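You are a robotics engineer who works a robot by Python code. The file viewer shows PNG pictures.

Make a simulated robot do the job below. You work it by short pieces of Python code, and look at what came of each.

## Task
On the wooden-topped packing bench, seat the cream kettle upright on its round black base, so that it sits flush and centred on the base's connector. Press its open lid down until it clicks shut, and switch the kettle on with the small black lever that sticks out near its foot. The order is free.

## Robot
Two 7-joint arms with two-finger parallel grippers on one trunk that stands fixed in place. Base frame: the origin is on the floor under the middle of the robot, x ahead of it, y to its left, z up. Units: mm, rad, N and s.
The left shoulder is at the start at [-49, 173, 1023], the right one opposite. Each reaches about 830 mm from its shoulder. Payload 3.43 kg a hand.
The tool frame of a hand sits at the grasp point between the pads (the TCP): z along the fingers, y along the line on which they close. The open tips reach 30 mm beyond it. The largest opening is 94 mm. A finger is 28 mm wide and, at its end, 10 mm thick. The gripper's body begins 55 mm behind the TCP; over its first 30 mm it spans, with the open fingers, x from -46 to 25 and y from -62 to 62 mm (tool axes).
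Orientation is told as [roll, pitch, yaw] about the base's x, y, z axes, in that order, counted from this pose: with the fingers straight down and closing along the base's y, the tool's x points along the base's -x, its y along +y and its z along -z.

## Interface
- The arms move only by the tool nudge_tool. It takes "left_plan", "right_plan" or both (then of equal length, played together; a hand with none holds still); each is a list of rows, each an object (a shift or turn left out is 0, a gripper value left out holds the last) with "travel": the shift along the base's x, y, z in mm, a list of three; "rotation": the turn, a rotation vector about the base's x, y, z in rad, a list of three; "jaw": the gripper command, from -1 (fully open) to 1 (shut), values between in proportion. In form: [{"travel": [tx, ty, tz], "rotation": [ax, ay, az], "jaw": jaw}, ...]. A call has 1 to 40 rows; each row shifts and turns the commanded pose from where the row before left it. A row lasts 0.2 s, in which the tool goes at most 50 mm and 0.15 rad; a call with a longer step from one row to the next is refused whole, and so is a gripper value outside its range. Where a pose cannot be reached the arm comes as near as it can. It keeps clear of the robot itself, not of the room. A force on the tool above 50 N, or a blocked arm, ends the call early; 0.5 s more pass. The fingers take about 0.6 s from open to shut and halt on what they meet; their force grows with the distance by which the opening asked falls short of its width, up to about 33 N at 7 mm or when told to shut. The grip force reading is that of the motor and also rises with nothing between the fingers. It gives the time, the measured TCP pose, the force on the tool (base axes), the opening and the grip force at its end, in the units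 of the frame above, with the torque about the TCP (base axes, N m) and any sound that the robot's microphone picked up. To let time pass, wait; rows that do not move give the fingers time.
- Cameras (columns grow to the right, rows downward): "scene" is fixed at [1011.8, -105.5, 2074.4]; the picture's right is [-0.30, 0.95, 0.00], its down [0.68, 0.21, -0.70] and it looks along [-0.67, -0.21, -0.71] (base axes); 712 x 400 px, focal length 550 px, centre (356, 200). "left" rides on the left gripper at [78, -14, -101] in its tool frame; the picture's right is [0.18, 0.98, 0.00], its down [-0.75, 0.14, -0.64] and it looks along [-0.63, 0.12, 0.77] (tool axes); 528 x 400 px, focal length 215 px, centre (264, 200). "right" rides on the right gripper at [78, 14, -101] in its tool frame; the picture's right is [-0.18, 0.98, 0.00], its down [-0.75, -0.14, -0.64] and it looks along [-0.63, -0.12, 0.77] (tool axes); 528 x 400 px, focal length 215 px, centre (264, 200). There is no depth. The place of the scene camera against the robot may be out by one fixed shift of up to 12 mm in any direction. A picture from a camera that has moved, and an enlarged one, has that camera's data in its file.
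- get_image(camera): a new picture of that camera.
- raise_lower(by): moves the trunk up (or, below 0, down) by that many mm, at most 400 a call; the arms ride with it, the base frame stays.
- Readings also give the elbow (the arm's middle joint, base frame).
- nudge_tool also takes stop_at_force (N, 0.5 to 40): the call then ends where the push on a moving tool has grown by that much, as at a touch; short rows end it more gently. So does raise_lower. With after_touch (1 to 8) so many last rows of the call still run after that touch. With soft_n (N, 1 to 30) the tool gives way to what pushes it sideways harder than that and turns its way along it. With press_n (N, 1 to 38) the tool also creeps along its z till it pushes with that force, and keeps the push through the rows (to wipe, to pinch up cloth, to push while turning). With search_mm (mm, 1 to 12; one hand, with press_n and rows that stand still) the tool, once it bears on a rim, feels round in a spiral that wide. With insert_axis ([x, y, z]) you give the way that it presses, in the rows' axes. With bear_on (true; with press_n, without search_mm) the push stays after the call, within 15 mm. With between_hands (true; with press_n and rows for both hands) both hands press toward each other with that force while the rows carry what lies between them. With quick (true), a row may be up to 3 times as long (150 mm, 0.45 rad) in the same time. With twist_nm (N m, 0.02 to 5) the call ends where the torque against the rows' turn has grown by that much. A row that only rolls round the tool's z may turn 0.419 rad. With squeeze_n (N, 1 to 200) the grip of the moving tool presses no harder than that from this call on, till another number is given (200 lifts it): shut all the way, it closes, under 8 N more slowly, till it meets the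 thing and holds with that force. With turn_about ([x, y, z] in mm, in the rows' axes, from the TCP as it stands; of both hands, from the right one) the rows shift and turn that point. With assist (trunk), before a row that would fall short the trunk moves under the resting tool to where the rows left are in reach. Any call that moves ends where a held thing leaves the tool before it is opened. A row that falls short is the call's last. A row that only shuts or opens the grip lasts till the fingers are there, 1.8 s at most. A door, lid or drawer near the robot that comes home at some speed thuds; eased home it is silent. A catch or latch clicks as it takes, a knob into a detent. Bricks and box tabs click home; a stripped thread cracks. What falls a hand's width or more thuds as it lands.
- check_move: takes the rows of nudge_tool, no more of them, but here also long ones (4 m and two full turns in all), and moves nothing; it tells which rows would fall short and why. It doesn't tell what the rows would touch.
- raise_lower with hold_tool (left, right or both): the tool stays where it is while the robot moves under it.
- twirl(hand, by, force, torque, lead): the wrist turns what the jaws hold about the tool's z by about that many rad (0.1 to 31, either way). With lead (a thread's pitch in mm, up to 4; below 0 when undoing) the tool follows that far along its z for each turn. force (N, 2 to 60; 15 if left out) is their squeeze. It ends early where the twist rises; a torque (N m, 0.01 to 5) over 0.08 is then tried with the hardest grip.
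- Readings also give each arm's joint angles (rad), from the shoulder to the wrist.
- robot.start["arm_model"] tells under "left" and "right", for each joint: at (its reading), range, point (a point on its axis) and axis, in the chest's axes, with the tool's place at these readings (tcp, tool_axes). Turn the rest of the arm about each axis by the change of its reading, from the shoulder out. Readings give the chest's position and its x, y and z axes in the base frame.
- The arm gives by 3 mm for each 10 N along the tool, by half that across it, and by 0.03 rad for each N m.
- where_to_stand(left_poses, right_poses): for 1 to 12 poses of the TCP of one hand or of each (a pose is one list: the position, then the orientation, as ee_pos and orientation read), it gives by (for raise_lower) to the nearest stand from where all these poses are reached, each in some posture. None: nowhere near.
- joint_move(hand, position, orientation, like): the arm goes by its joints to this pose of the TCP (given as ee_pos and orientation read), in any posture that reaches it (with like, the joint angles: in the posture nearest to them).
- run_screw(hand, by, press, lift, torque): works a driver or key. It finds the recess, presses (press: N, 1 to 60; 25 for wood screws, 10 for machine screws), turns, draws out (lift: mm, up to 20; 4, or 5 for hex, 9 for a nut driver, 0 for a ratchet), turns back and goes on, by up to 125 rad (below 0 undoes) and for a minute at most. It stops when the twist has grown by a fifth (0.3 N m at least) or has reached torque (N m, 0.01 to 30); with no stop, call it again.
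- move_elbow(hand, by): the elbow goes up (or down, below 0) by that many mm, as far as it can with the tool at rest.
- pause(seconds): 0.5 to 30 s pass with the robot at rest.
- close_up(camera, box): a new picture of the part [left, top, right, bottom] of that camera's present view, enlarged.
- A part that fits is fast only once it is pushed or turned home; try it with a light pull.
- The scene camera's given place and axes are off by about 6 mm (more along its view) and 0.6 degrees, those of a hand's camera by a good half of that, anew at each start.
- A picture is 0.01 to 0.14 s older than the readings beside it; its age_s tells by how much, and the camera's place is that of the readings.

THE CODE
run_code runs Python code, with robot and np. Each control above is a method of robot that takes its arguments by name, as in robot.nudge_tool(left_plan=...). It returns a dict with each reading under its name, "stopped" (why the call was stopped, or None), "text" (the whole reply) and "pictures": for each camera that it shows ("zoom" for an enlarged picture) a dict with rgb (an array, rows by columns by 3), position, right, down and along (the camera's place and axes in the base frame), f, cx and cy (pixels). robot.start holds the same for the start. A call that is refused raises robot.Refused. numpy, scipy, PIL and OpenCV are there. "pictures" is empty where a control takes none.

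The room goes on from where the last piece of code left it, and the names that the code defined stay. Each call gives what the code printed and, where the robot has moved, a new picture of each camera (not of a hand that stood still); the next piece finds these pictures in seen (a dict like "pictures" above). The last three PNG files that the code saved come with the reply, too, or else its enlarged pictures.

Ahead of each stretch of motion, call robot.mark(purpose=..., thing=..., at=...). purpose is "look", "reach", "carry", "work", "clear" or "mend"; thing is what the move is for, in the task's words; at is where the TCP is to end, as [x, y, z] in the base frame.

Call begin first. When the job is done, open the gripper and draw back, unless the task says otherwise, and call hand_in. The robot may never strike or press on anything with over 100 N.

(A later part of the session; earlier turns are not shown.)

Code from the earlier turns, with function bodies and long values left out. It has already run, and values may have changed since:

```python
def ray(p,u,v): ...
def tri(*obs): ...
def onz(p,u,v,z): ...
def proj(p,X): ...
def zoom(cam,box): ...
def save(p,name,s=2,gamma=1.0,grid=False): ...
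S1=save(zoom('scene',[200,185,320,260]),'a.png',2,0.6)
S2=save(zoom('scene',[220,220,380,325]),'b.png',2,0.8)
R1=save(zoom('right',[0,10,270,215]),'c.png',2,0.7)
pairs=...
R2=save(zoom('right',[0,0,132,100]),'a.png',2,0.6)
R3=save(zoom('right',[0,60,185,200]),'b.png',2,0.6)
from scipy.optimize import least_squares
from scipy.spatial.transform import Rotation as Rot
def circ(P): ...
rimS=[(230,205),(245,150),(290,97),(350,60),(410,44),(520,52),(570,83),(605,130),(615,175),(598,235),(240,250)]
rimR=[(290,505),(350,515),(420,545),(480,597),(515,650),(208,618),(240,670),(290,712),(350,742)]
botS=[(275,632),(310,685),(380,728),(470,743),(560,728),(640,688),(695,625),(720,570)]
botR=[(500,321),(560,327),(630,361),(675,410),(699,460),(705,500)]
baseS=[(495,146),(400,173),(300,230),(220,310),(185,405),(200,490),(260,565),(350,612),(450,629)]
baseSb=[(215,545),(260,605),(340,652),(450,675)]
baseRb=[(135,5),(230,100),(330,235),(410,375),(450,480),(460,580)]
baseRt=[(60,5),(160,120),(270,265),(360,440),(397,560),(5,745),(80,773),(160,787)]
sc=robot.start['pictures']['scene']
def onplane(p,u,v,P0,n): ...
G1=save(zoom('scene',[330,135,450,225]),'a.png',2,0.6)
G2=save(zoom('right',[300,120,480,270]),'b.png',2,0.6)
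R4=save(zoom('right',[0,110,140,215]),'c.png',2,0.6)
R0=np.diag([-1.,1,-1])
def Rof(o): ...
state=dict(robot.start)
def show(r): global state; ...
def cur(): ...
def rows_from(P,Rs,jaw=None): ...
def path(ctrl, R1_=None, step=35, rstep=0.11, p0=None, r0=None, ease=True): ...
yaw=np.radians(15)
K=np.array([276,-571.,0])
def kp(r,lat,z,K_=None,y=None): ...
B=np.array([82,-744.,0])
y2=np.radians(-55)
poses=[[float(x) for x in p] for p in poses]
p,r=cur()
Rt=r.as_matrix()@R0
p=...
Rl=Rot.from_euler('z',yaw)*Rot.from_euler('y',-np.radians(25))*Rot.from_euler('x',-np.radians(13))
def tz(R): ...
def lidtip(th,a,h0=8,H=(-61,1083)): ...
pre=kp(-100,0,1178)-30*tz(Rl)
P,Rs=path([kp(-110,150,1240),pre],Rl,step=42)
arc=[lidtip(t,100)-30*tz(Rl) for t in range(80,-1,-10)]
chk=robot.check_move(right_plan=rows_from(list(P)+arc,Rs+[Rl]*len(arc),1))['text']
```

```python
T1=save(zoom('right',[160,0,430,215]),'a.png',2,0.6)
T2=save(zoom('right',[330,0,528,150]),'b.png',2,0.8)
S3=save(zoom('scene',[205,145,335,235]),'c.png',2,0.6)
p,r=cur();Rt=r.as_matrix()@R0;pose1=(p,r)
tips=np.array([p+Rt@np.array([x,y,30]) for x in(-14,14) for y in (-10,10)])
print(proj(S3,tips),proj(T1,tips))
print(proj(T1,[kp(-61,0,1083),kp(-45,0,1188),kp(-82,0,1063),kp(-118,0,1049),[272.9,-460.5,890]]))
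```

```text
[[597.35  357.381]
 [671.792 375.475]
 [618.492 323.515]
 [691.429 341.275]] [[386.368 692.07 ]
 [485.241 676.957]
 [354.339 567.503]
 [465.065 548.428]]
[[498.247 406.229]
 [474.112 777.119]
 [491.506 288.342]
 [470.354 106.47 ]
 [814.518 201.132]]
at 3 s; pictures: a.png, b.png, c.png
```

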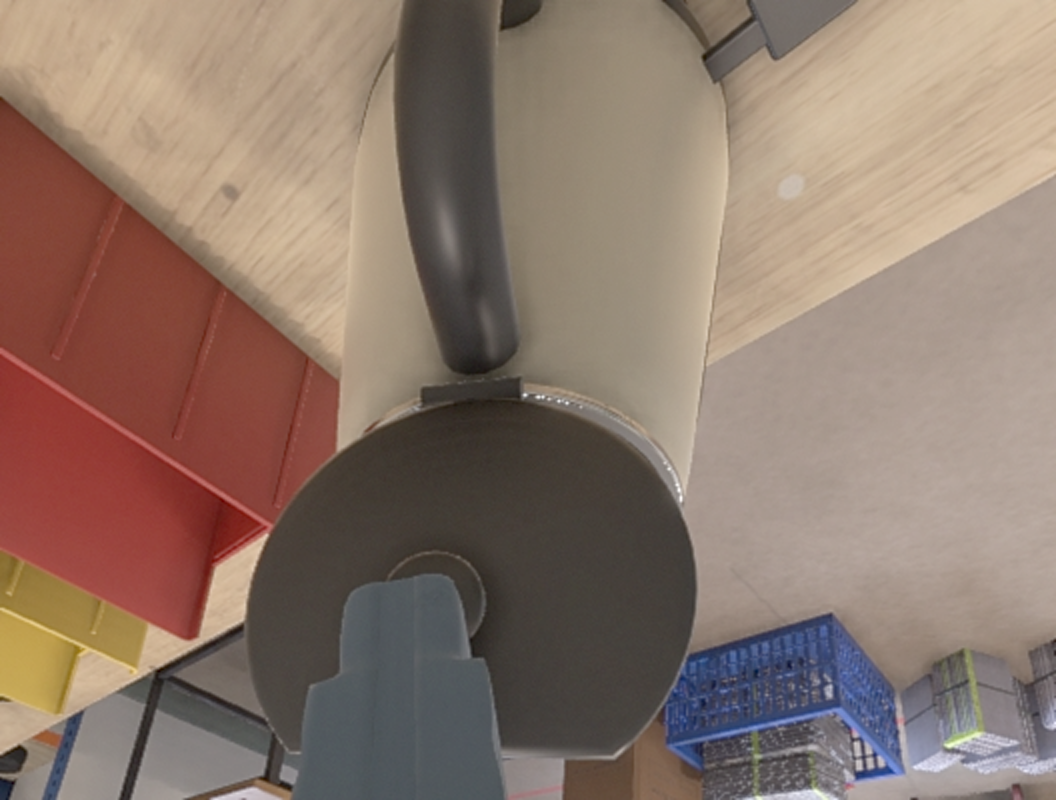

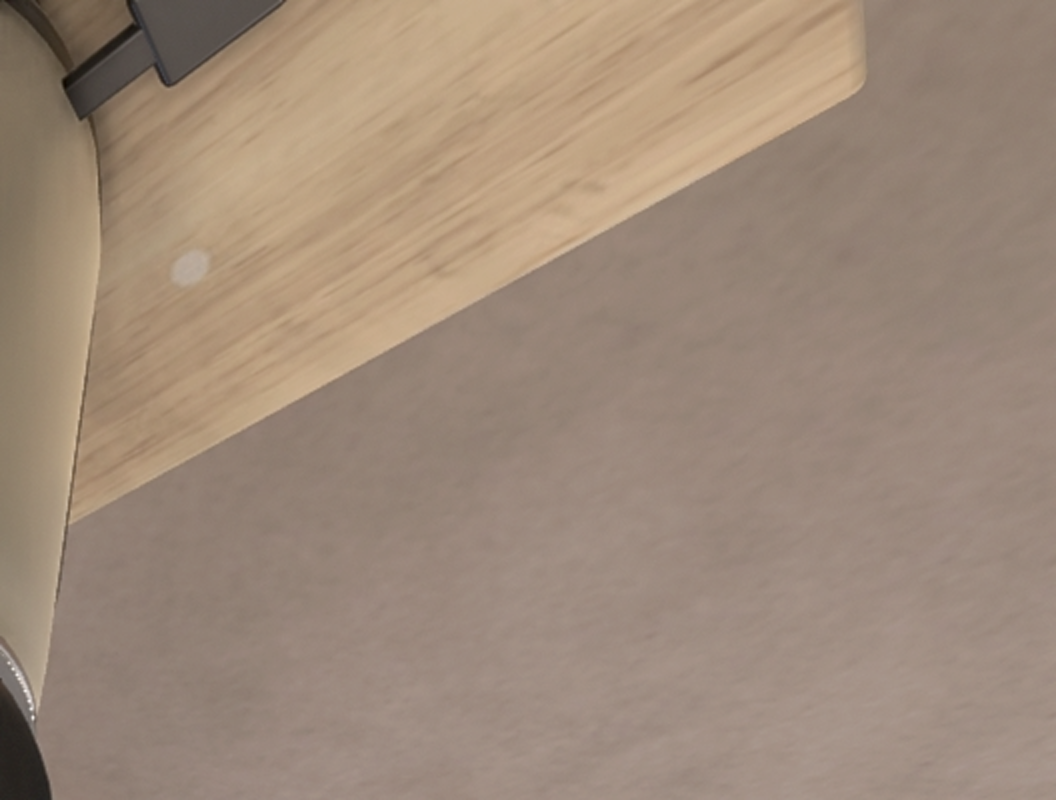

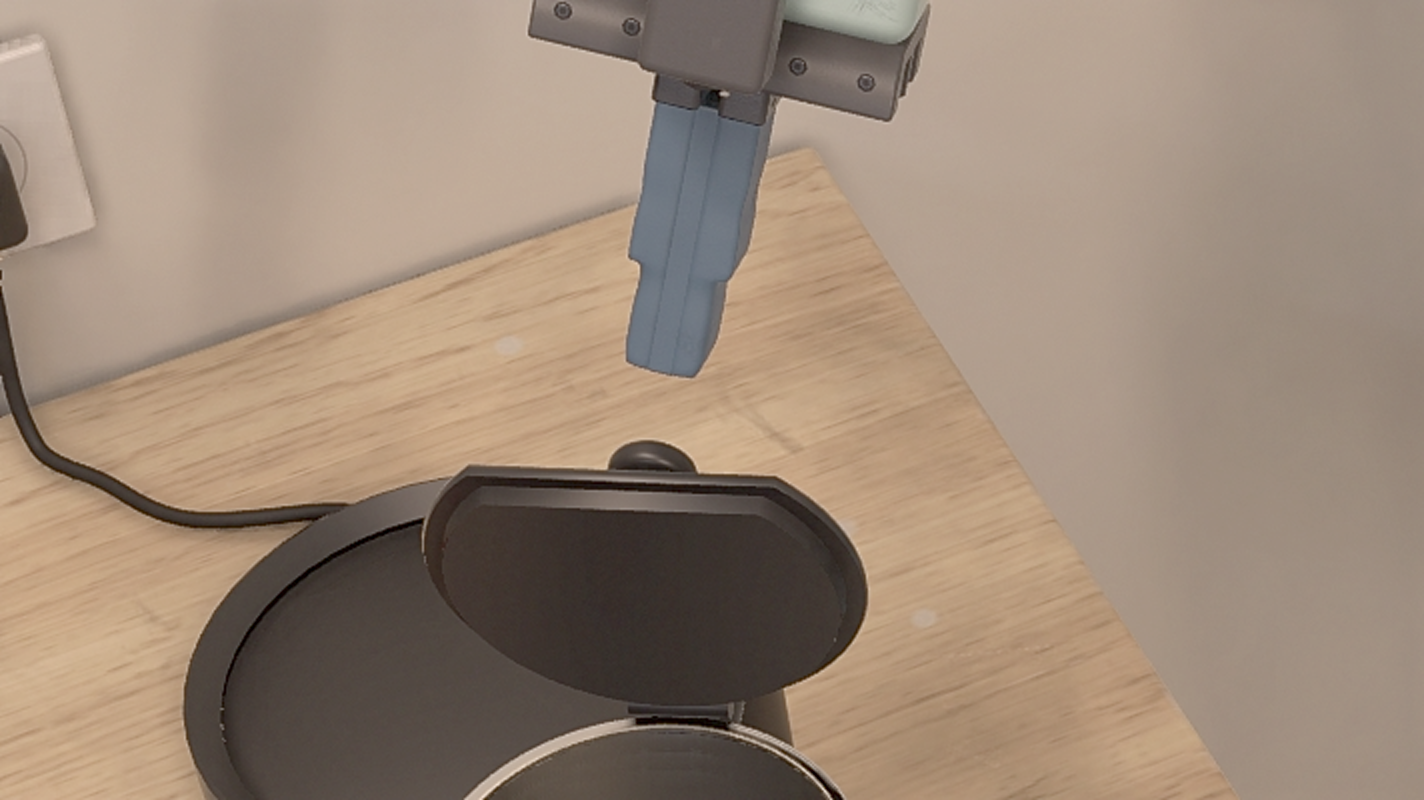

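```python
pose0=(np.array(robot.start['right_ee_pos']),Rof(robot.start['right_orientation']))
H0=robot.start['pictures']['right']
def isscene(p): return p['position'][2]>2000
def corr(p,c=None):
    c=CAL if c is None else c
    d=c[:6] if isscene(p) else c[6:12]
    M=np.c_[p['right'],p['down'],p['along']];q=dict(p)
    q['position']=p['position']+M@d[:3];M2=M@Rot.from_rotvec(d[3:]).as_matrix()
    q['right'],q['down'],q['along']=M2.T
    return q
F={k:[(S2,*a),(R1,*b)] for k,(a,b) in pairs.items()}
F['spot2'].append((T2,190,268));F['spot3']=[(S2,808,189),(R2,907,170)];F['knot']=[(S2,98,497),(T1,229,191)]
F['corner'].append((T2,860,90));F['levC'].append((T2,170,84));F['lidc']=[(S1,897,148),(R4,200,545),(T1,615,756)]
flat=['spot1','spot2','spot3','knot','corner']
def toolpt(ps,v): return ps[0]+ps[1].as_matrix()@R0@np.array(v,float)
extra=[]
def bundle():
    global CAL,PT,ZB
    names=list(F);X0=np.array([tri(*F[k])[0] for k in names])
    def res(x):
        c=x[:12];zb,a,b,x0,z0,zt=x[12:18];X=x[18:].reshape(-1,3);out=[c[:3]/8,c[3:6]/0.008,c[6:9]/2.5,c[9:12]/0.005,[(zt-29.5)/1]]
        def e(p,u,v,Xk,s=0.7):
            q=corr(p,c);d=(Xk-q['position'])@q['along']
            out.append((proj(q,Xk)[0]-[u,v])*d/q['f']/s)
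        for k,Xk in zip(names,X):
            for p,u,v in F[k]: e(p,u,v,Xk,1.5 if k in('corner','lidc','spout') else 0.8)
            if k in flat: out.append([(Xk[2]-zb)/0.5])
        for p,ps,u,v,t in [(S3,pose1,563,10,(-x0,-a,z0)),(S3,pose1,631,27,(-x0,-b,z0)),(S3,pose1,798,66,(-x0,b,z0)),(S3,pose1,866,82,(-x0,a,z0)),
            (G1,pose0,500,369,(-x0,-a,z0)),(G1,pose0,764,422,(-x0,b,z0)),(G1,pose0,843,437,(-x0,a,z0)),
            (H0,pose0,131.5,286.5,(x0,-a,z0)),(H0,pose0,184,282,(x0,-b,z0)),(G2,pose0,164,783,(x0,b,z0)),(G2,pose0,505,750,(x0,a,z0)),
            (S3,pose1,662,372,(-13.5,0,zt)),(T1,pose1,400,577,(13.5,0,zt)),(G2,pose0,225,125,(14,47,zt)),(G2,pose0,221,318,(-14,47,zt)),(G1,pose0,478,622,(-13.5,-47,zt)),(G1,pose0,870,708,(-13.5,47,zt))]:
            e(p,u,v,toolpt(ps,t),1.0)
        for p,ps,u,v,sg,w in extra: e(p,u,v,toolpt(ps,(-x0,sg*(a if w else b),z0)),1.0)
        return np.concatenate(out)
    r=least_squares(res,np.r_[np.zeros(12),890,45,25,24,-68,29,X0.ravel()],x_scale='jac')
    CAL=r.x[:12];ZB=r.x[12];PT=dict(zip(names,r.x[18:].reshape(-1,3)))
    print(r.x[:18],'rms',np.sqrt(np.mean(r.fun**2)),np.abs(r.fun).max())
    for k in PT: print(k,PT[k].round(1))
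bundle()
for z in (1076,1080,1084):
    print('rim',z,circ([onz(corr(S2),*q,z) for q in rimS]),circ([onz(corr(R1),*q,z) for q in rimR]))
print('bot',circ([onz(corr(S2),*q,ZB) for q in botS]),circ([onz(corr(R1),*q,ZB) for q in botR]))
for z in (905,910,915):
    print('base top',z,circ([onz(corr(S1),*q,z) for q in baseS]),circ([onz(corr(R2),*q,z) for q in baseRt]))
print('base bot',circ([onz(corr(S1),*q,ZB) for q in baseSb]+[onz(corr(R2),*q,ZB) for q in baseRb]))
print('hinge',tri((corr(S1),782,426),(corr(T1),472,390)))
print('knob',tri((corr(S1),747,135),(corr(T1),436,600)))
print('handle root',tri((corr(R4),490,205),(corr(T1),480,348)))
print('handle corner',tri((corr(R3),190,215),(corr(T1),445,80)))
```

```text
[  1.922  -0.247   1.994  -0.001  -0.007   0.013  -0.26   -3.664  -3.02
  -0.     -0.004   0.002 878.001  39.569  21.728  23.35  -64.615  29.176] rms 0.5915149360568589 2.5447512566031487
spot1 [ 158.5 -462.6  878. ]
spot2 [ 270.5 -470.9  878.1]
spot3 [  87.4 -535.1  878. ]
corner [ 216.3 -325.4  877.9]
levA [ 178.  -496.5  902.8]
levB [ 195.1 -480.3  901.9]
levC [ 213.9 -501.   900.4]
levD [ 196.2 -518.   900.4]
spout [ 350.2 -558.3 1075.3]
winTL [ 281.7 -514.2 1023.5]
winTR [ 260.1 -514.8 1024.2]
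winBL [ 284.2 -502.9  914.5]
knot [ 290.5 -725.1  878.1]
lidc [ 217.8 -550.4 1180. ]
rim 1076 (array([ 272.5, -579.4,   59.6]), np.float64(0.8)) (array([ 272.8, -580.5,   61.2]), np.float64(2.0))
rim 1080 (array([ 275.4, -577.5,   59.4]), np.float64(0.8)) (array([ 270.9, -576.3,   60.3]), np.float64(2.1))
rim 1084 (array([ 278.4, -575.6,   59.1]), np.float64(0.8)) (array([ 269. , -572.1,   59.5]), np.float64(2.0))
bot (array([ 269.8, -582.7,   79.2]), np.float64(0.7)) (array([ 273.9, -582.2,   78.5]), np.float64(0.7))
base top 905 (array([  78.7, -753.7,   90.3]), np.float64(0.6)) (array([  73.5, -754.4,   91.7]), np.float64(1.2))
base top 910 (array([  82.6, -750.9,   89.9]), np.float64(0.6)) (array([  74.2, -749.2,   90.7]), np.float64(1.2))
base top 915 (array([  86.6, -748.1,   89.5]), np.float64(0.6)) (array([  74.8, -744.1,   89.7]), np.float64(1.2))
base bot (array([  73.3, -758.4,   90.5]), np.float64(0.8))
hinge (array([ 212.7, -595. , 1075.8]), [0.9, 0.9])
knob (array([ 198.6, -597.4, 1156.1]), [0.0, 0.0])
handle root (array([ 211.7, -594.6, 1059.4]), [1.0, 1.0])
handle corner (array([ 155.9, -609.4, 1042.9]), [0.8, 0.8])
at 3 s; pictures: none, as the robot has not moved
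```

```python
K=np.array([272.5,-580.5,0]);yaw=np.radians(14.5)
p,r=cur()
tipsP=[kp(-84,2,1176)]+[lidtip(t,a,H=(-61.5,1078)) for t,a in [(80,96),(70,97),(59,98),(48,99),(37,100),(27,101),(18,101),(11,101)]]
P=[p]+[t-30*tz(r) for t in tipsP]
end=lidtip(0,101,H=(-61.5,1078))-30*tz(r)
print(np.round(P,1),end)
robot.mark(purpose='work',thing='kettle lid',at=end.tolist())
res=robot.nudge_tool(right_plan=rows_from(P,[r]*len(P)));show(res)
if not res['stopped']:
    d=end-cur()[0]+np.array([0,0,-14.])
    res=robot.nudge_tool(right_plan=[{'travel':(d/9).tolist()}]*9,stop_at_force=18);show(res)
```

```text
[[ 165.7 -593.6 1206. ]
 [ 177.1 -596.3 1202.6]
 [ 197.  -593.2 1202.5]
 [ 215.2 -588.5 1201.8]
 [ 235.1 -583.3 1196.7]
 [ 253.8 -578.5 1187.1]
 [ 270.4 -574.2 1173.5]
 [ 282.8 -571.  1158. ]
 [ 289.5 -569.3 1145. ]
 [ 293.3 -568.3 1135. ]] [ 297.188 -567.292 1118.474]
t: 4.8
right_ee_pos: [291.8, -567.8, 1139.8]
right_orientation: [-0.23, -0.433, 0.266]
right_wrist_force: [-3.5, 0.7, 10.3]
right_torque: [-0.03, 0.07, 0.01]
right_grip_width: 0.0
right_grip_force: 23.9
right_joint angles: [0.152, 0.01, -0.709, 1.306, 0.199, 1.101, -1.197]
right_elbow: [12.6, -311.6, 1310.5]
right joints allow a turn about the tool's z of: [4.189, -1.745]
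trunk travel left (down, up): [-298.0, 37.0]
chest position: [-79.6, 0.9, 1027.9]
heard: click
t: 6.2
right_ee_pos: [291.2, -568.1, 1139.7]
right_orientation: [-0.236, -0.442, 0.263]
right_wrist_force: [-0.7, -1.6, 4.7]
right_torque: [-0.03, 0.06, 0.0]
right_grip_width: 0.0
right_grip_force: 23.8
right_joint angles: [0.154, 0.003, -0.703, 1.312, 0.201, 1.089, -1.194]
right_elbow: [7.6, -309.1, 1310.9]
right joints allow a turn about the tool's z of: [4.189, -1.745]
trunk travel left (down, up): [-298.0, 37.0]
chest position: [-79.5, 0.5, 1027.6]
stopped in row 5 (right hand): the force on the tool changed by as much as was asked; the commanded pose now lies on the row's line, as far along as the tool got
at 6 s; pictures: scene, right
```

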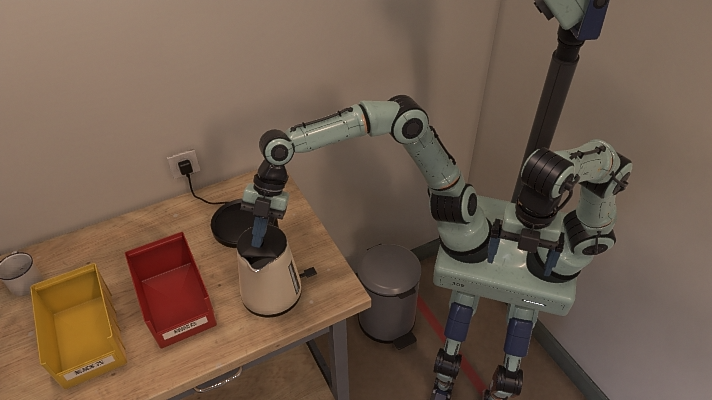

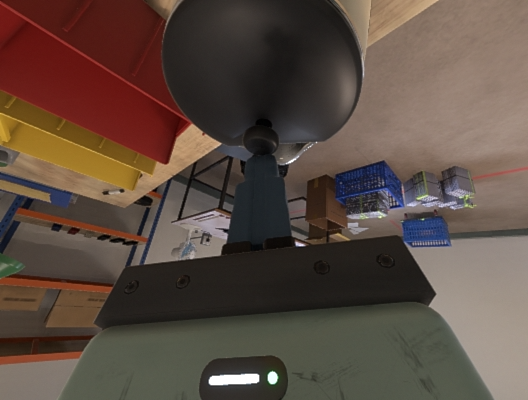

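```python
pose2=cur()
S4=save(zoom('scene',[190,185,340,285]),'a.png',2,0.6)
U1=save(zoom('right',[130,0,400,205]),'b.png',2,0.6)
s=np.array([np.cos(yaw),np.sin(yaw),0]);n=np.array([-s[1],s[0],0])
for nm,qs in dict(mid=[(375,440),(290,370),(215,290),(190,215),(280,165),(370,125),(450,103),(520,135),(628,232)],outer=[(325,452),(240,395),(160,318),(128,255),(122,200),(170,147),(300,97),(420,63)],inner=[(420,417),(340,352),(280,292),(262,245),(350,195),(455,146)]).items():
    print(nm,[(round(float((X-K)@s)),round(float(X[2]))) for X in [onplane(corr(R3),*q,K,n) for q in qs]])
for q,z in [((394,80),1045),((495,80),1045),((411,250),1058),((505,250),1058),((440,345),1058),((517,335),1058)]:
    X=onz(corr(T1),*q,z);print(q,(X-K)@s,(X-K)@n)
```

```text
mid [(-62, 1056), (-83, 1058), (-104, 1055), (-120, 1043), (-124, 1008), (-126, 972), (-126, 938), (-112, 922), (-77, 913)]
outer [(-65, 1070), (-83, 1074), (-103, 1072), (-116, 1065), (-126, 1053), (-134, 1031), (-137, 984), (-137, 935)]
inner [(-62, 1040), (-82, 1042), (-99, 1041), (-109, 1034), (-113, 998), (-115, 950)]
(394, 80) -124.11306819952965 -9.42477066558677
(495, 80) -119.63462080159049 13.483601360899417
(411, 250) -92.36118026976307 -12.058705534854365
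(505, 250) -88.18820345159091 12.064856898480325
(440, 345) -63.02800154067549 -10.865128705570251
(517, 335) -62.86949147396282 11.714394641009713
at 6 s; pictures: a.png, b.png
```

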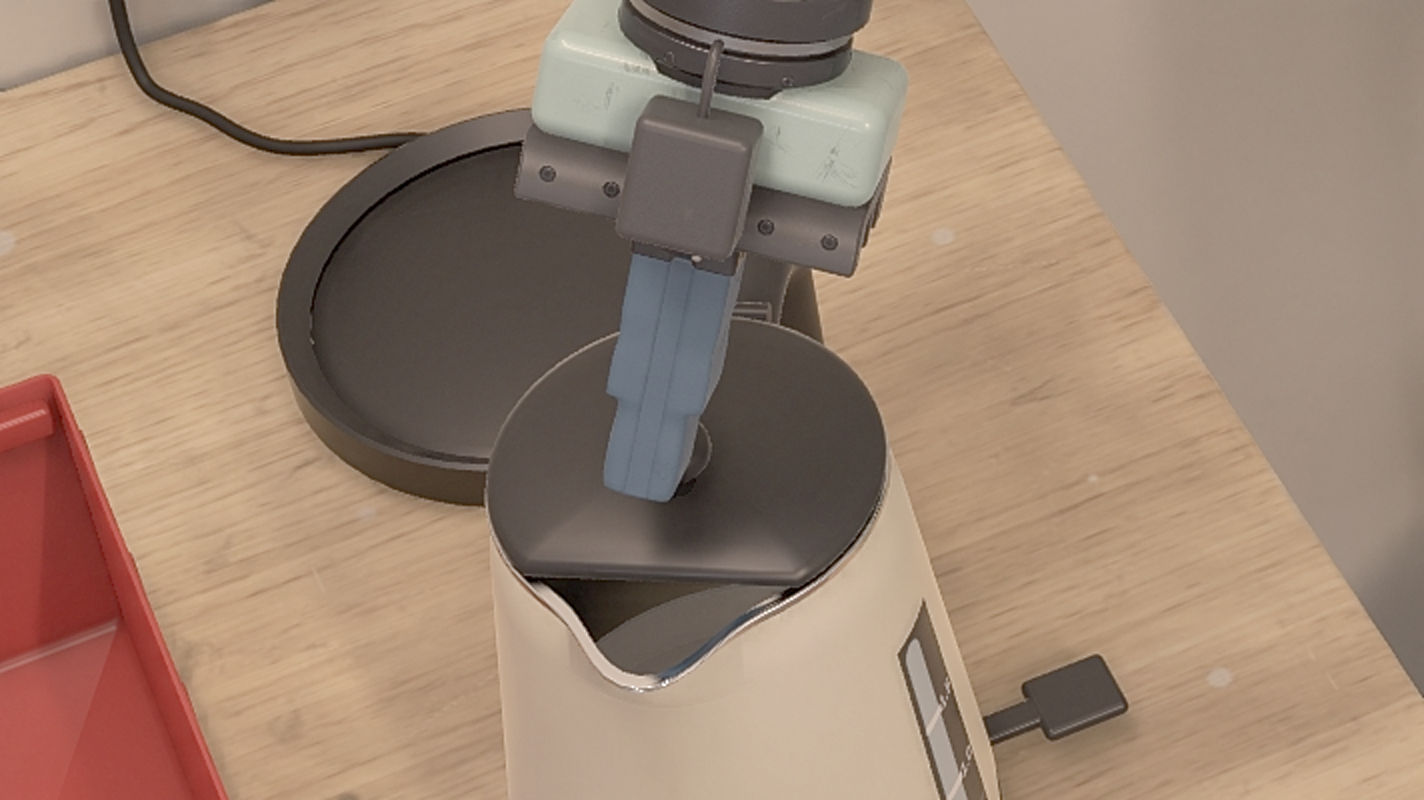

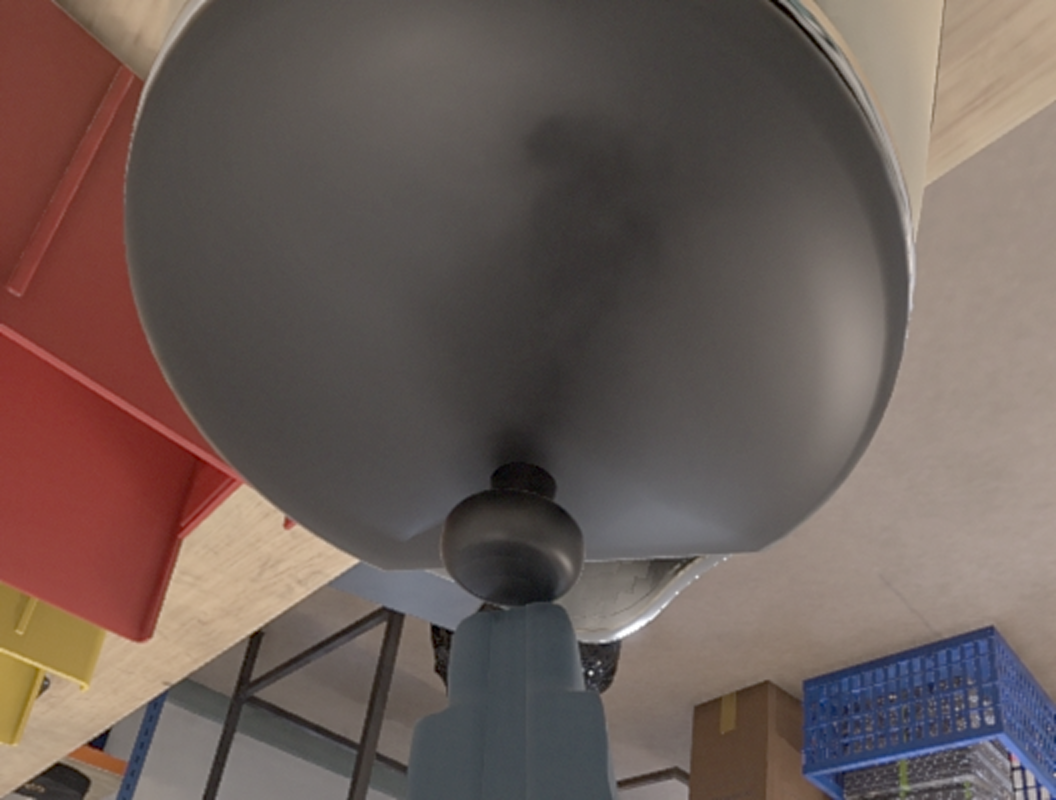

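```python
extra+= [(S4,pose2,547,174,-1,1),(S4,pose2,611,189,-1,0),(S4,pose2,766,227,1,0),(S4,pose2,829,242,1,1)]
bundle()
print(tri((corr(S4),800,583),(corr(U1),757,550)),tri((corr(S4),527,576),(corr(U1),387,567)),tri((corr(S4),672,452),(corr(U1),512,545)))
Rg=Rof([0,0,yaw])
pg=kp(-86,0.5,1112)
P,Rs=path([kp(5,3,1175),kp(-86,0,1175),pg],Rg,step=28)
jaw=[None]+list(np.linspace(0.6,-0.25,len(P)-2))
print(np.round(P,1))
chk=robot.check_move(right_plan=rows_from(P,Rs,jaw))['text'];print(chk)
if 'every row' in chk:
    robot.mark(purpose='reach',thing='kettle handle',at=kp(-84,0.5,1038).tolist())
    show(robot.nudge_tool(right_plan=rows_from(P,Rs,jaw)));print(pg)
    pose3=cur()
    V1=save(zoom('right',[100,0,430,250]),'a.png',2,0.6)
    V2=save(zoom('right',[0,0,264,200]),'b.png',2,0.6)
    S5=save(zoom('scene',[190,165,350,285]),'c.png',2,0.6)
```

```text
[  3.166   0.14    3.7    -0.001  -0.008   0.013  -0.268  -3.709  -2.878
   0.     -0.004   0.001 877.747  39.493  21.711  23.342 -64.347  29.307] rms 0.5884672360098193 2.5226142496899344
spot1 [ 158.2 -462.6  877.7]
spot2 [ 270.2 -470.8  877.8]
spot3 [  87.1 -535.1  877.7]
corner [ 215.9 -325.4  877.6]
levA [ 177.8 -496.5  902.6]
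levB [ 194.8 -480.3  901.8]
levC [ 213.6 -501.   900.2]
levD [ 196.  -517.9  900.2]
spout [ 350.  -557.9 1075.1]
winTL [ 281.5 -513.9 1023.4]
winTR [ 259.9 -514.6 1024. ]
winBL [ 283.9 -502.7  914.4]
knot [ 290.2 -725.   877.9]
lidc [ 217.7 -550.3 1179.7]
(array([ 305. , -531.1, 1080.1]), [1.9, 1.9]) (array([ 323.7, -608.4, 1079.5]), [1.8, 1.8]) (array([ 284.6, -576.8, 1100.7]), [1.5, 1.5])
[[ 291.2 -568.1 1139.7]
 [ 283.4 -571.6 1150.5]
 [ 266.6 -577.7 1160. ]
 [ 243.3 -585.4 1163.4]
 [ 218.6 -593.  1158.2]
 [ 199.5 -598.7 1143.9]
 [ 190.7 -601.2 1125.8]
 [ 189.1 -601.5 1112. ]]
every row is in reach
t: 8.2
right_ee_pos: [190.0, -603.4, 1110.1]
right_orientation: [0.009, 0.006, 0.253]
right_wrist_force: [-0.1, -0.8, -0.5]
right_torque: [-0.03, 0.04, 0.03]
right_grip_width: 58.5
right_grip_force: 0.0
right_joint angles: [0.372, 0.227, -0.822, 1.042, 0.134, 1.578, -1.398]
right_elbow: [63.8, -333.9, 1280.7]
right joints allow a turn about the tool's z of: [4.887, -1.571]
trunk travel left (down, up): [-298.0, 37.0]
chest position: [-79.0, -0.2, 1026.2]
[ 189.114 -601.549 1112.   ]
at 8 s; pictures: scene, right, a.png, b.png, c.png
```

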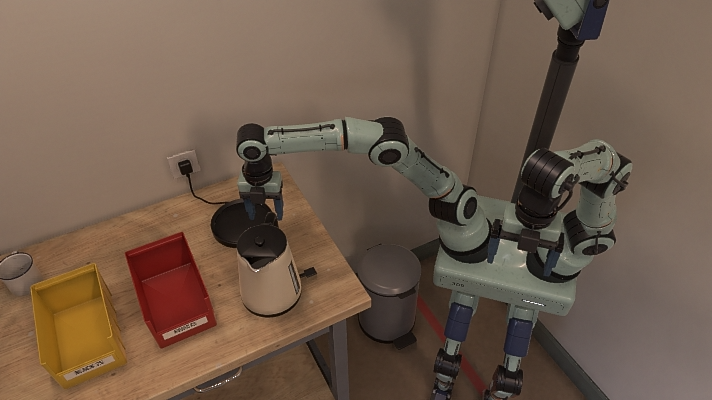

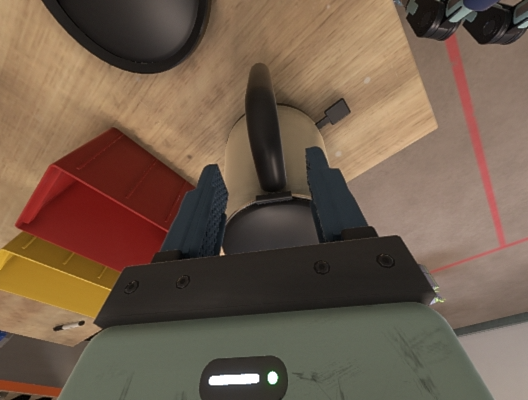

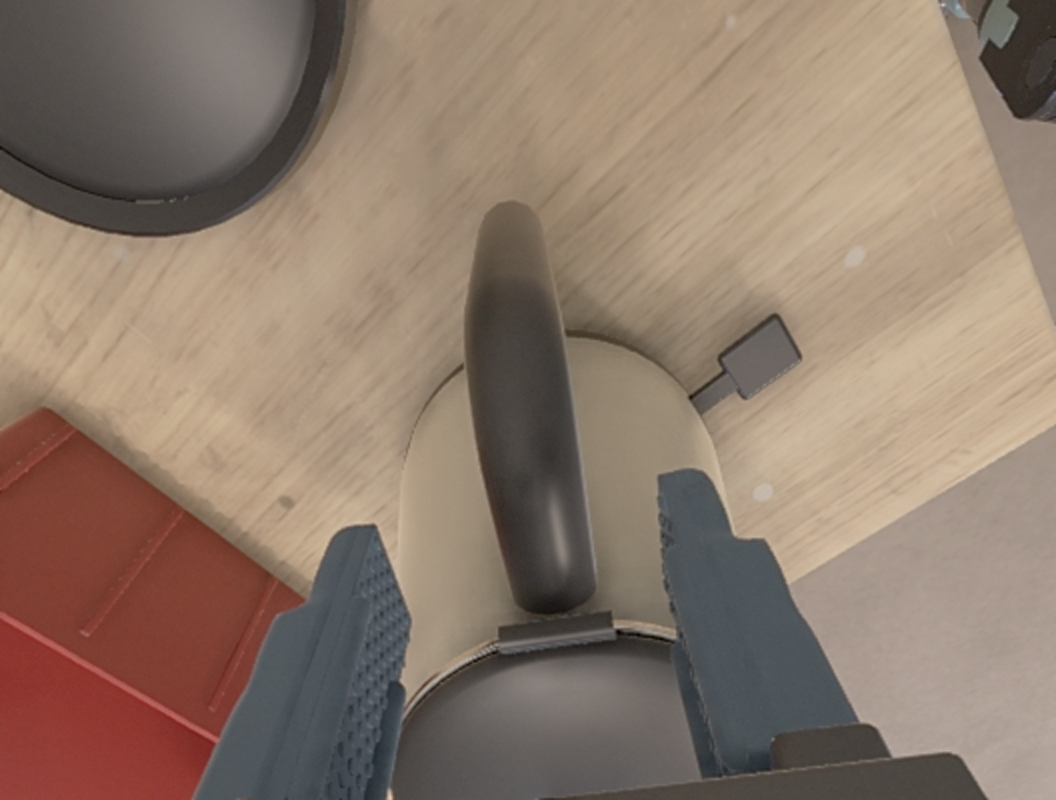

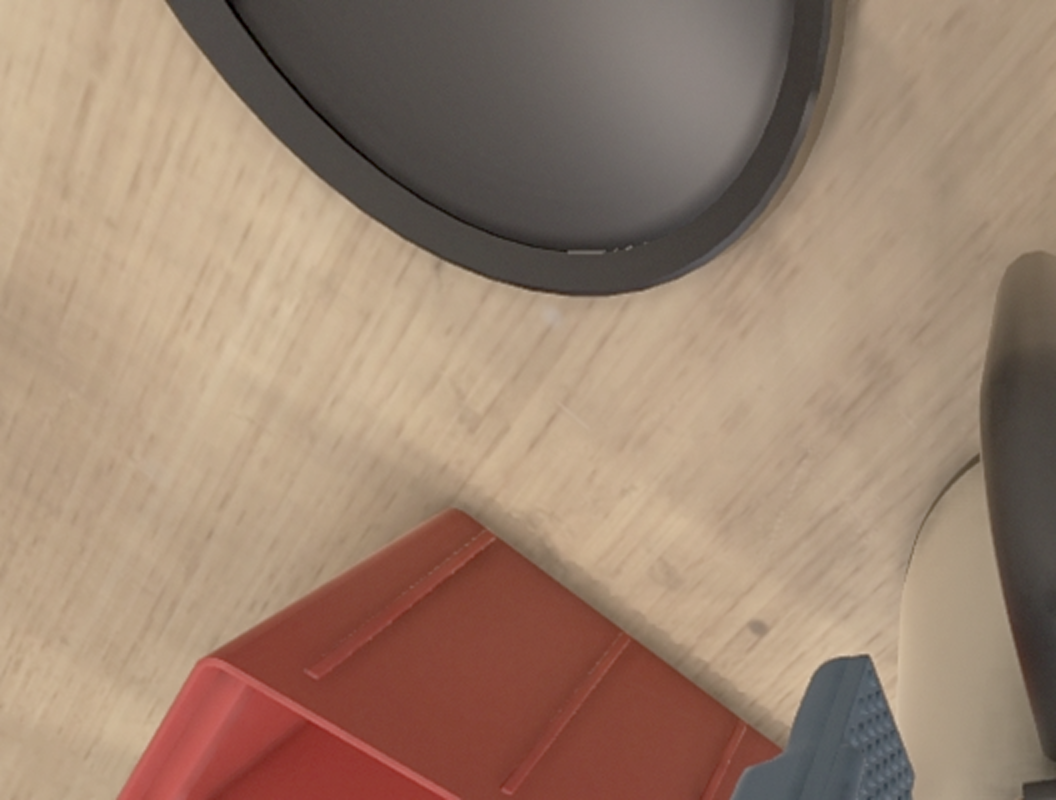

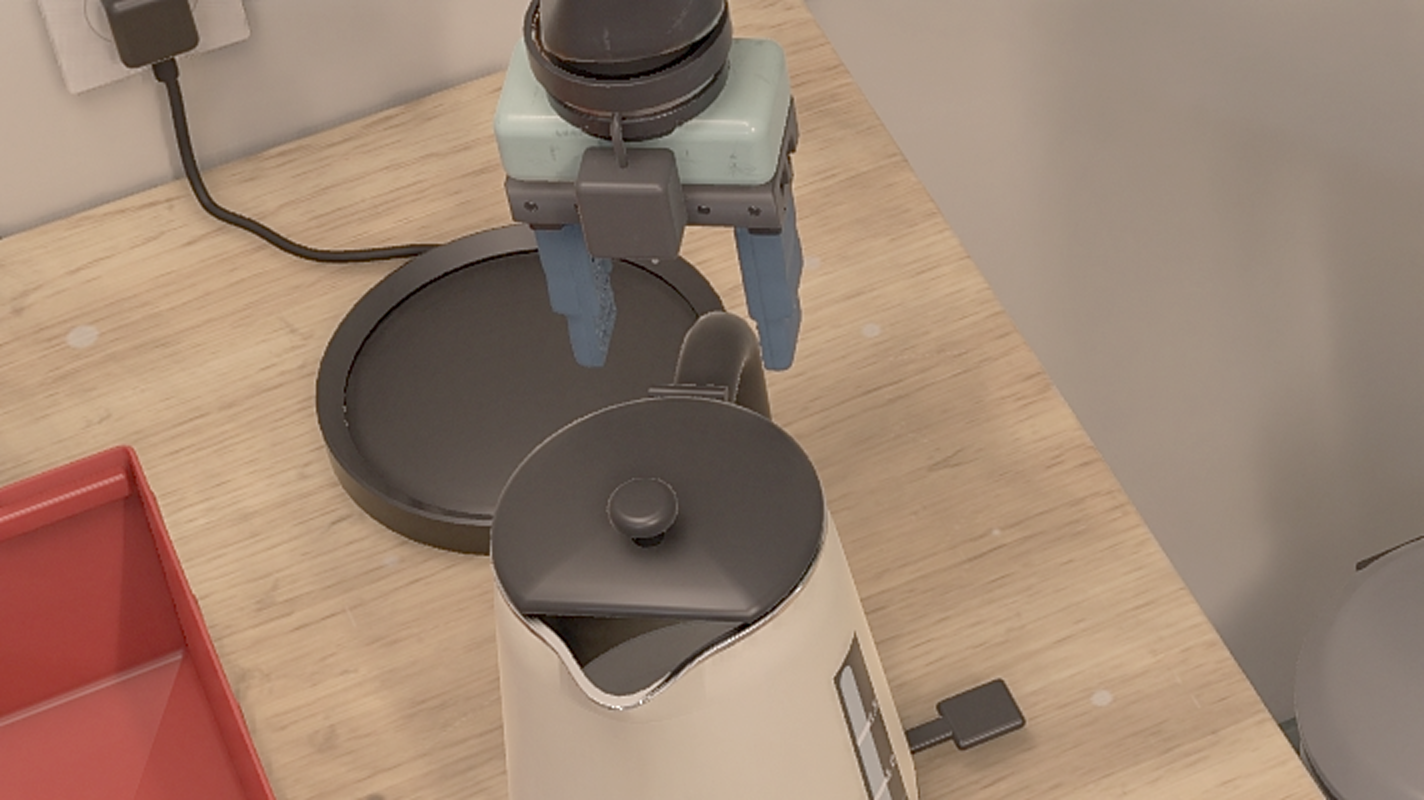

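```python
extra+= [(S5,pose3,531,206,-1,1),(S5,pose3,704,210,1,0),(S5,pose3,754,211,1,1)]
F['spot1'].append((V1,854,257));F['spot2'].append((V1,763,493));F['spot3'].append((V1,731,22));F['knot'].append((V2,758,628))
F['spot4']=[(S1,303,684),(V2,550,316)];flat.append('spot4')
F['levA'].append((V1,777,313));F['levB'].append((V1,802,358));F['levC'].append((V1,745,399));F['levD'].append((V1,718,358))
F['hinge']=[(S1,782,426),(T1,472,390),(V1,557,637)]
F['bin']=[(S5,128,447),(V2,208,657)]
bundle()
baseV=[(168,3),(230,85),(310,168),(400,237),(490,279),(590,296),(680,276),(750,222),(803,140),(828,50)]
for z in (897,900,903,906):
    print('base top',z,circ([onz(corr(S1),*q,z) for q in baseS]+[onz(corr(S5),*q,z) for q in [(690,262),(720,303)]]),circ([onz(corr(R2),*q,z) for q in baseRt]),circ([onz(corr(V2),*q,z) for q in baseV]))
print('base bot',circ([onz(corr(S1),*q,ZB) for q in baseSb]+[onz(corr(R2),*q,ZB) for q in baseRb]))
inV=[(230,3),(290,90),(370,165),(460,222),(560,252),(650,243),(730,188),(780,100),(795,20)]
inS=[(470,195),(380,230),(290,300),(245,370),(231,415),(236,470),(280,550),(370,602),(450,615)]
for z in (894,897,900,903): print('inner',z,circ([onz(corr(S1),*q,z) for q in inS]),circ([onz(corr(V2),*q,z) for q in inV]))
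print('rim',circ([onz(corr(S2),*q,1076) for q in rimS]),circ([onz(corr(R1),*q,1076) for q in rimR]))
print('bot',circ([onz(corr(S2),*q,ZB) for q in botS]),circ([onz(corr(R1),*q,ZB) for q in botR]))
for q,z in [((465,330),1043),((565,330),1043),((482,480),1057),((586,480),1057),((512,592),1057),((597,585),1057),((499,640),1078),((614,627),1078)]:
    X=onz(corr(V1),*q,z);print(q,round((X-K)@s,1),round((X-K)@n,1))
print('bin foot',onz(corr(V2),457,508,ZB))
```

```text
[ 10.088  -1.896   3.666  -0.004  -0.014   0.014   0.135  -4.97   -1.063
  -0.002  -0.005  -0.002 876.02   39.448  21.696  23.509 -62.8    30.531] rms 0.6904175664273808 2.352114145243941
spot1 [ 159.9 -464.4  875.8]
spot2 [ 272.1 -472.1  876.1]
spot3 [  88.8 -537.   875.8]
corner [ 217.5 -326.7  875.9]
levA [ 179.  -498.9  898.7]
levB [ 196.2 -482.4  898.4]
levC [ 215.5 -502.5  898.3]
levD [ 198.  -519.6  898.4]
spout [ 351.5 -558.5 1074. ]
winTL [ 283.  -514.8 1021.9]
winTR [ 261.4 -515.5 1022.5]
winBL [ 285.7 -504.   912.5]
knot [ 293.3 -726.7  876.4]
lidc [ 218.8 -550.6 1178.5]
spot4 [ 178.1 -779.3  876.1]
hinge [ 214.9 -595.5 1075.2]
bin [ 241.8 -833.4 1003.1]
base top 897 (array([  76.4, -760.4,   90.3]), np.float64(0.6)) (array([  74.2, -763.1,   93.3]), np.float64(1.1)) (array([  76.1, -761.4,   91.7]), np.float64(0.6))
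base top 900 (array([  78.8, -758.7,   90. ]), np.float64(0.6)) (array([  74.6, -760. ,   92.8]), np.float64(1.2)) (array([  76.4, -760. ,   90.9]), np.float64(0.6))
base top 903 (array([  81.1, -757. ,   89.8]), np.float64(0.6)) (array([  75. , -756.9,   92.2]), np.float64(1.2)) (array([  76.7, -758.6,   90. ]), np.float64(0.6))
base top 906 (array([  83.5, -755.3,   89.6]), np.float64(0.6)) (array([  75.5, -753.7,   91.5]), np.float64(1.1)) (array([  77. , -757.1,   89.1]), np.float64(0.6))
base bot (array([  74.9, -761.1,   91.2]), np.float64(0.7))
inner 894 (array([  79.3, -756.8,   80.5]), np.float64(0.5)) (array([  76.9, -759.6,   79.9]), np.float64(0.8))
inner 897 (array([  81.6, -755.1,   80.3]), np.float64(0.5)) (array([  77.2, -758.2,   79.2]), np.float64(0.9))
inner 900 (array([  84. , -753.4,   80.1]), np.float64(0.5)) (array([  77.6, -756.8,   78.4]), np.float64(0.8))
inner 903 (array([  86.4, -751.8,   79.8]), np.float64(0.5)) (array([  77.8, -755.4,   77.7]), np.float64(0.8))
rim (array([ 274.9, -579.4,   59.6]), np.float64(0.9)) (array([ 273.5, -579.5,   61.1]), np.float64(2.0))
bot (array([ 271.5, -584.3,   79.4]), np.float64(0.8)) (array([ 275.5, -583.3,   78.5]), np.float64(0.7))
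(465, 330) -125.0 -10.0
(565, 330) -120.7 12.4
(482, 480) -94.5 -12.4
(586, 480) -89.8 12.3
(512, 592) -60.6 -11.9
(597, 585) -58.6 11.1
(499, 640) -61.6 -14.8
(614, 627) -60.4 13.8
bin foot [ 249.3 -836.9  876. ]
at 8 s; pictures: none, as the robot has not moved
```

```python
K=np.array([274.3,-580.2,0]);B=np.array([76.5,-759.5,0]);yaw=np.radians(14.2)
s=np.array([np.cos(yaw),np.sin(yaw),0]);n=np.array([-s[1],s[0],0]);Rg=Rof([0,0,yaw])
g=kp(-85,0,1038)
P,Rs=path([g],Rg,step=22)
rows=rows_from(P,Rs)+[{'jaw':1},{}]
robot.mark(purpose='reach',thing='kettle handle',at=g.tolist())
show(robot.nudge_tool(right_plan=rows));print(g)
pose4=cur()
W1=save(zoom('right',[100,0,430,250]),'a.png',2,0.6)
S6=save(zoom('scene',[180,185,360,325]),'b.png',2,0.6)
```

```text
t: 11.0
right_ee_pos: [193.0, -600.2, 1037.0]
right_orientation: [0.002, -0.001, 0.252]
right_wrist_force: [-2.7, 0.4, 0.6]
right_mean force: [-0.85, 0.67, 0.26]
right_torque: [0.01, -0.19, 0.06]
right_grip_width: 28.4
right_grip_force: 33.2
right_joint angles: [0.346, 0.216, -0.801, 1.306, 0.119, 1.314, -1.389]
right_elbow: [61.7, -333.2, 1286.0]
right joints allow a turn about the tool's z of: [4.887, -1.571]
trunk travel left (down, up): [-298.0, 37.0]
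chest position: [-79.0, -0.5, 1026.1]
[ 191.897 -601.051 1038.   ]
at 11 s; pictures: scene, right, a.png, b.png
```

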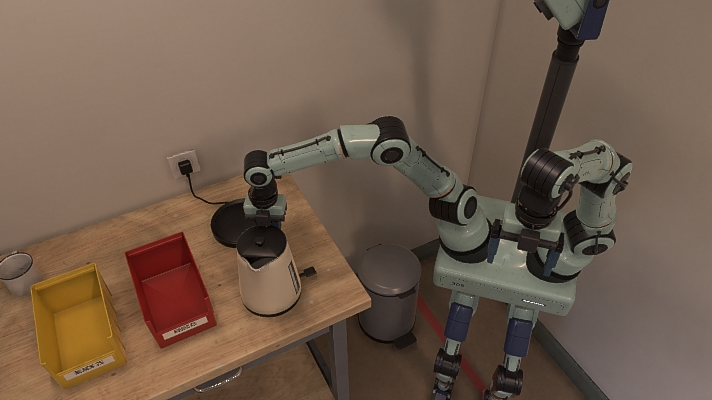

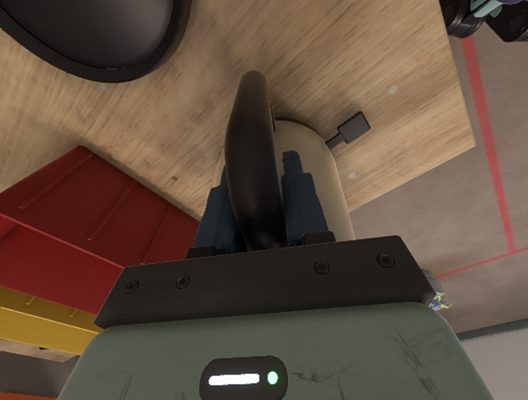

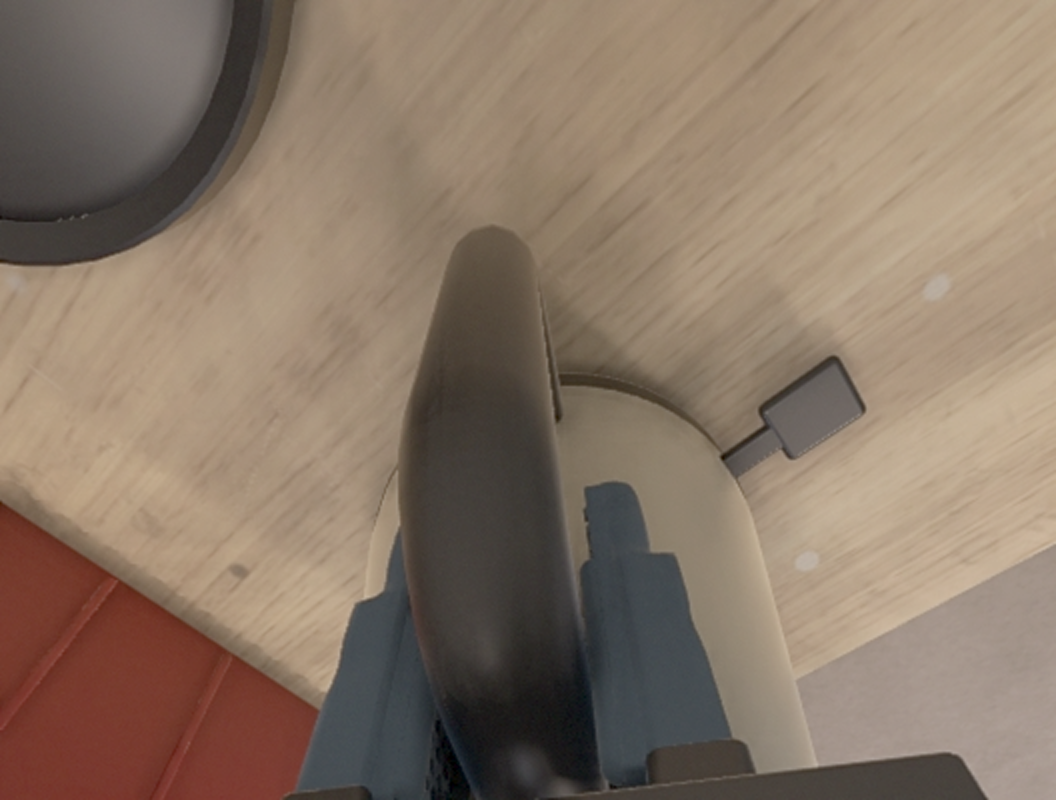

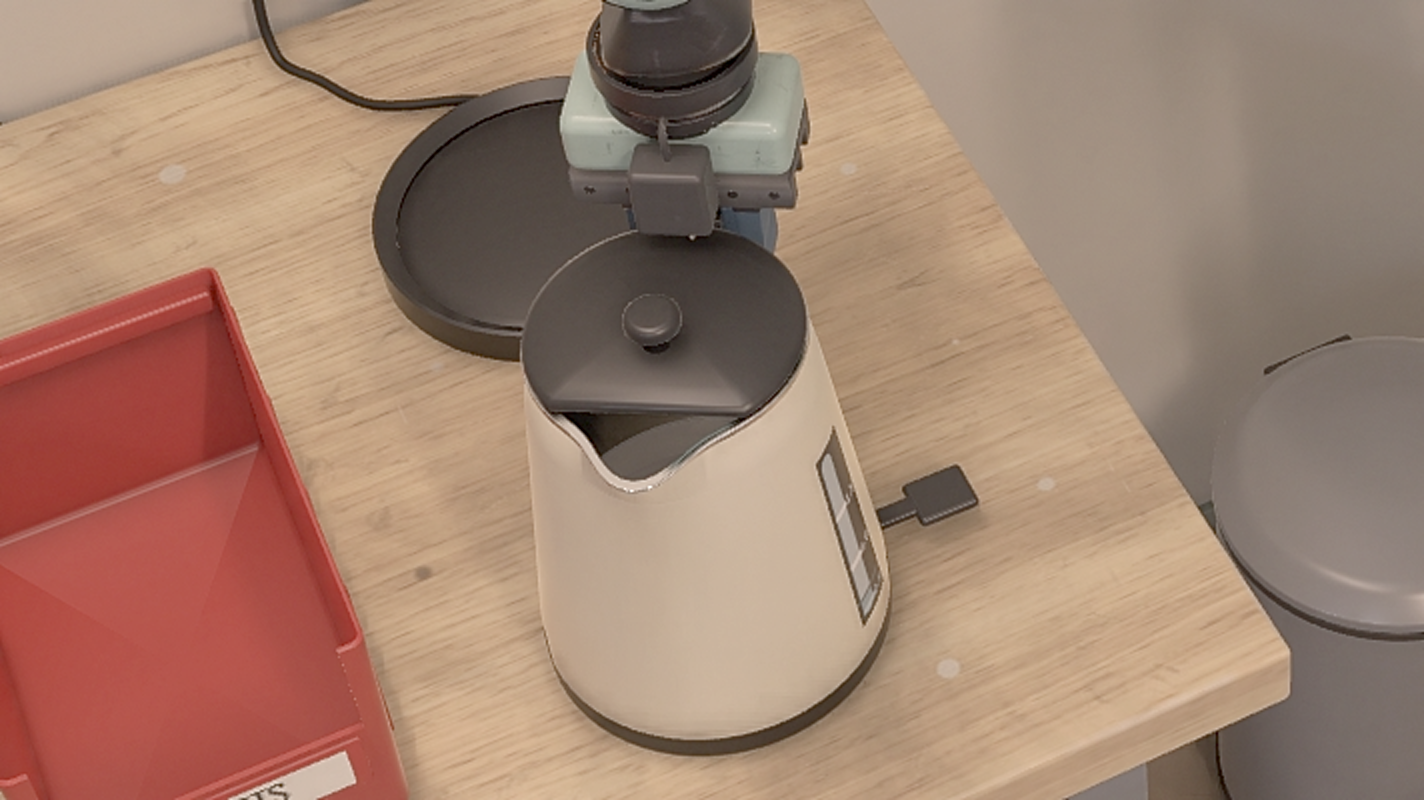

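```python
p,r=cur()
up=p+[0,0,55]
P,Rs=path([up],Rot.from_rotvec(-0.04*n)*r,step=12)
robot.mark(purpose='carry',thing='cream kettle',at=kp(-84,0,1056,B,y2).tolist())
show(robot.nudge_tool(right_plan=rows_from(P,Rs)));print(up,Rs[-1].as_euler('xyz'))
pose5=cur()
W2=save(zoom('right',[100,0,430,250]),'a.png',2,0.6)
S7=save(zoom('scene',[180,185,360,325]),'b.png',2,0.6)
```

```text
t: 12.9
right_ee_pos: [192.4, -601.9, 1091.7]
right_orientation: [0.004, -0.028, 0.249]
right_wrist_force: [0.6, 0.1, -16.1]
right_torque: [-0.2, 0.85, 0.0]
right_grip_width: 28.4
right_grip_force: 32.8
right_joint angles: [0.37, 0.197, -0.794, 1.134, 0.136, 1.492, -1.389]
right_elbow: [58.2, -329.3, 1283.6]
right joints allow a turn about the tool's z of: [4.887, -1.571]
trunk travel left (down, up): [-298.0, 37.0]
chest position: [-77.5, -0.8, 1027.8]
[ 193.  -600.2 1092. ] [ 0.002 -0.041  0.252]
at 13 s; pictures: scene, right, a.png, b.png
```

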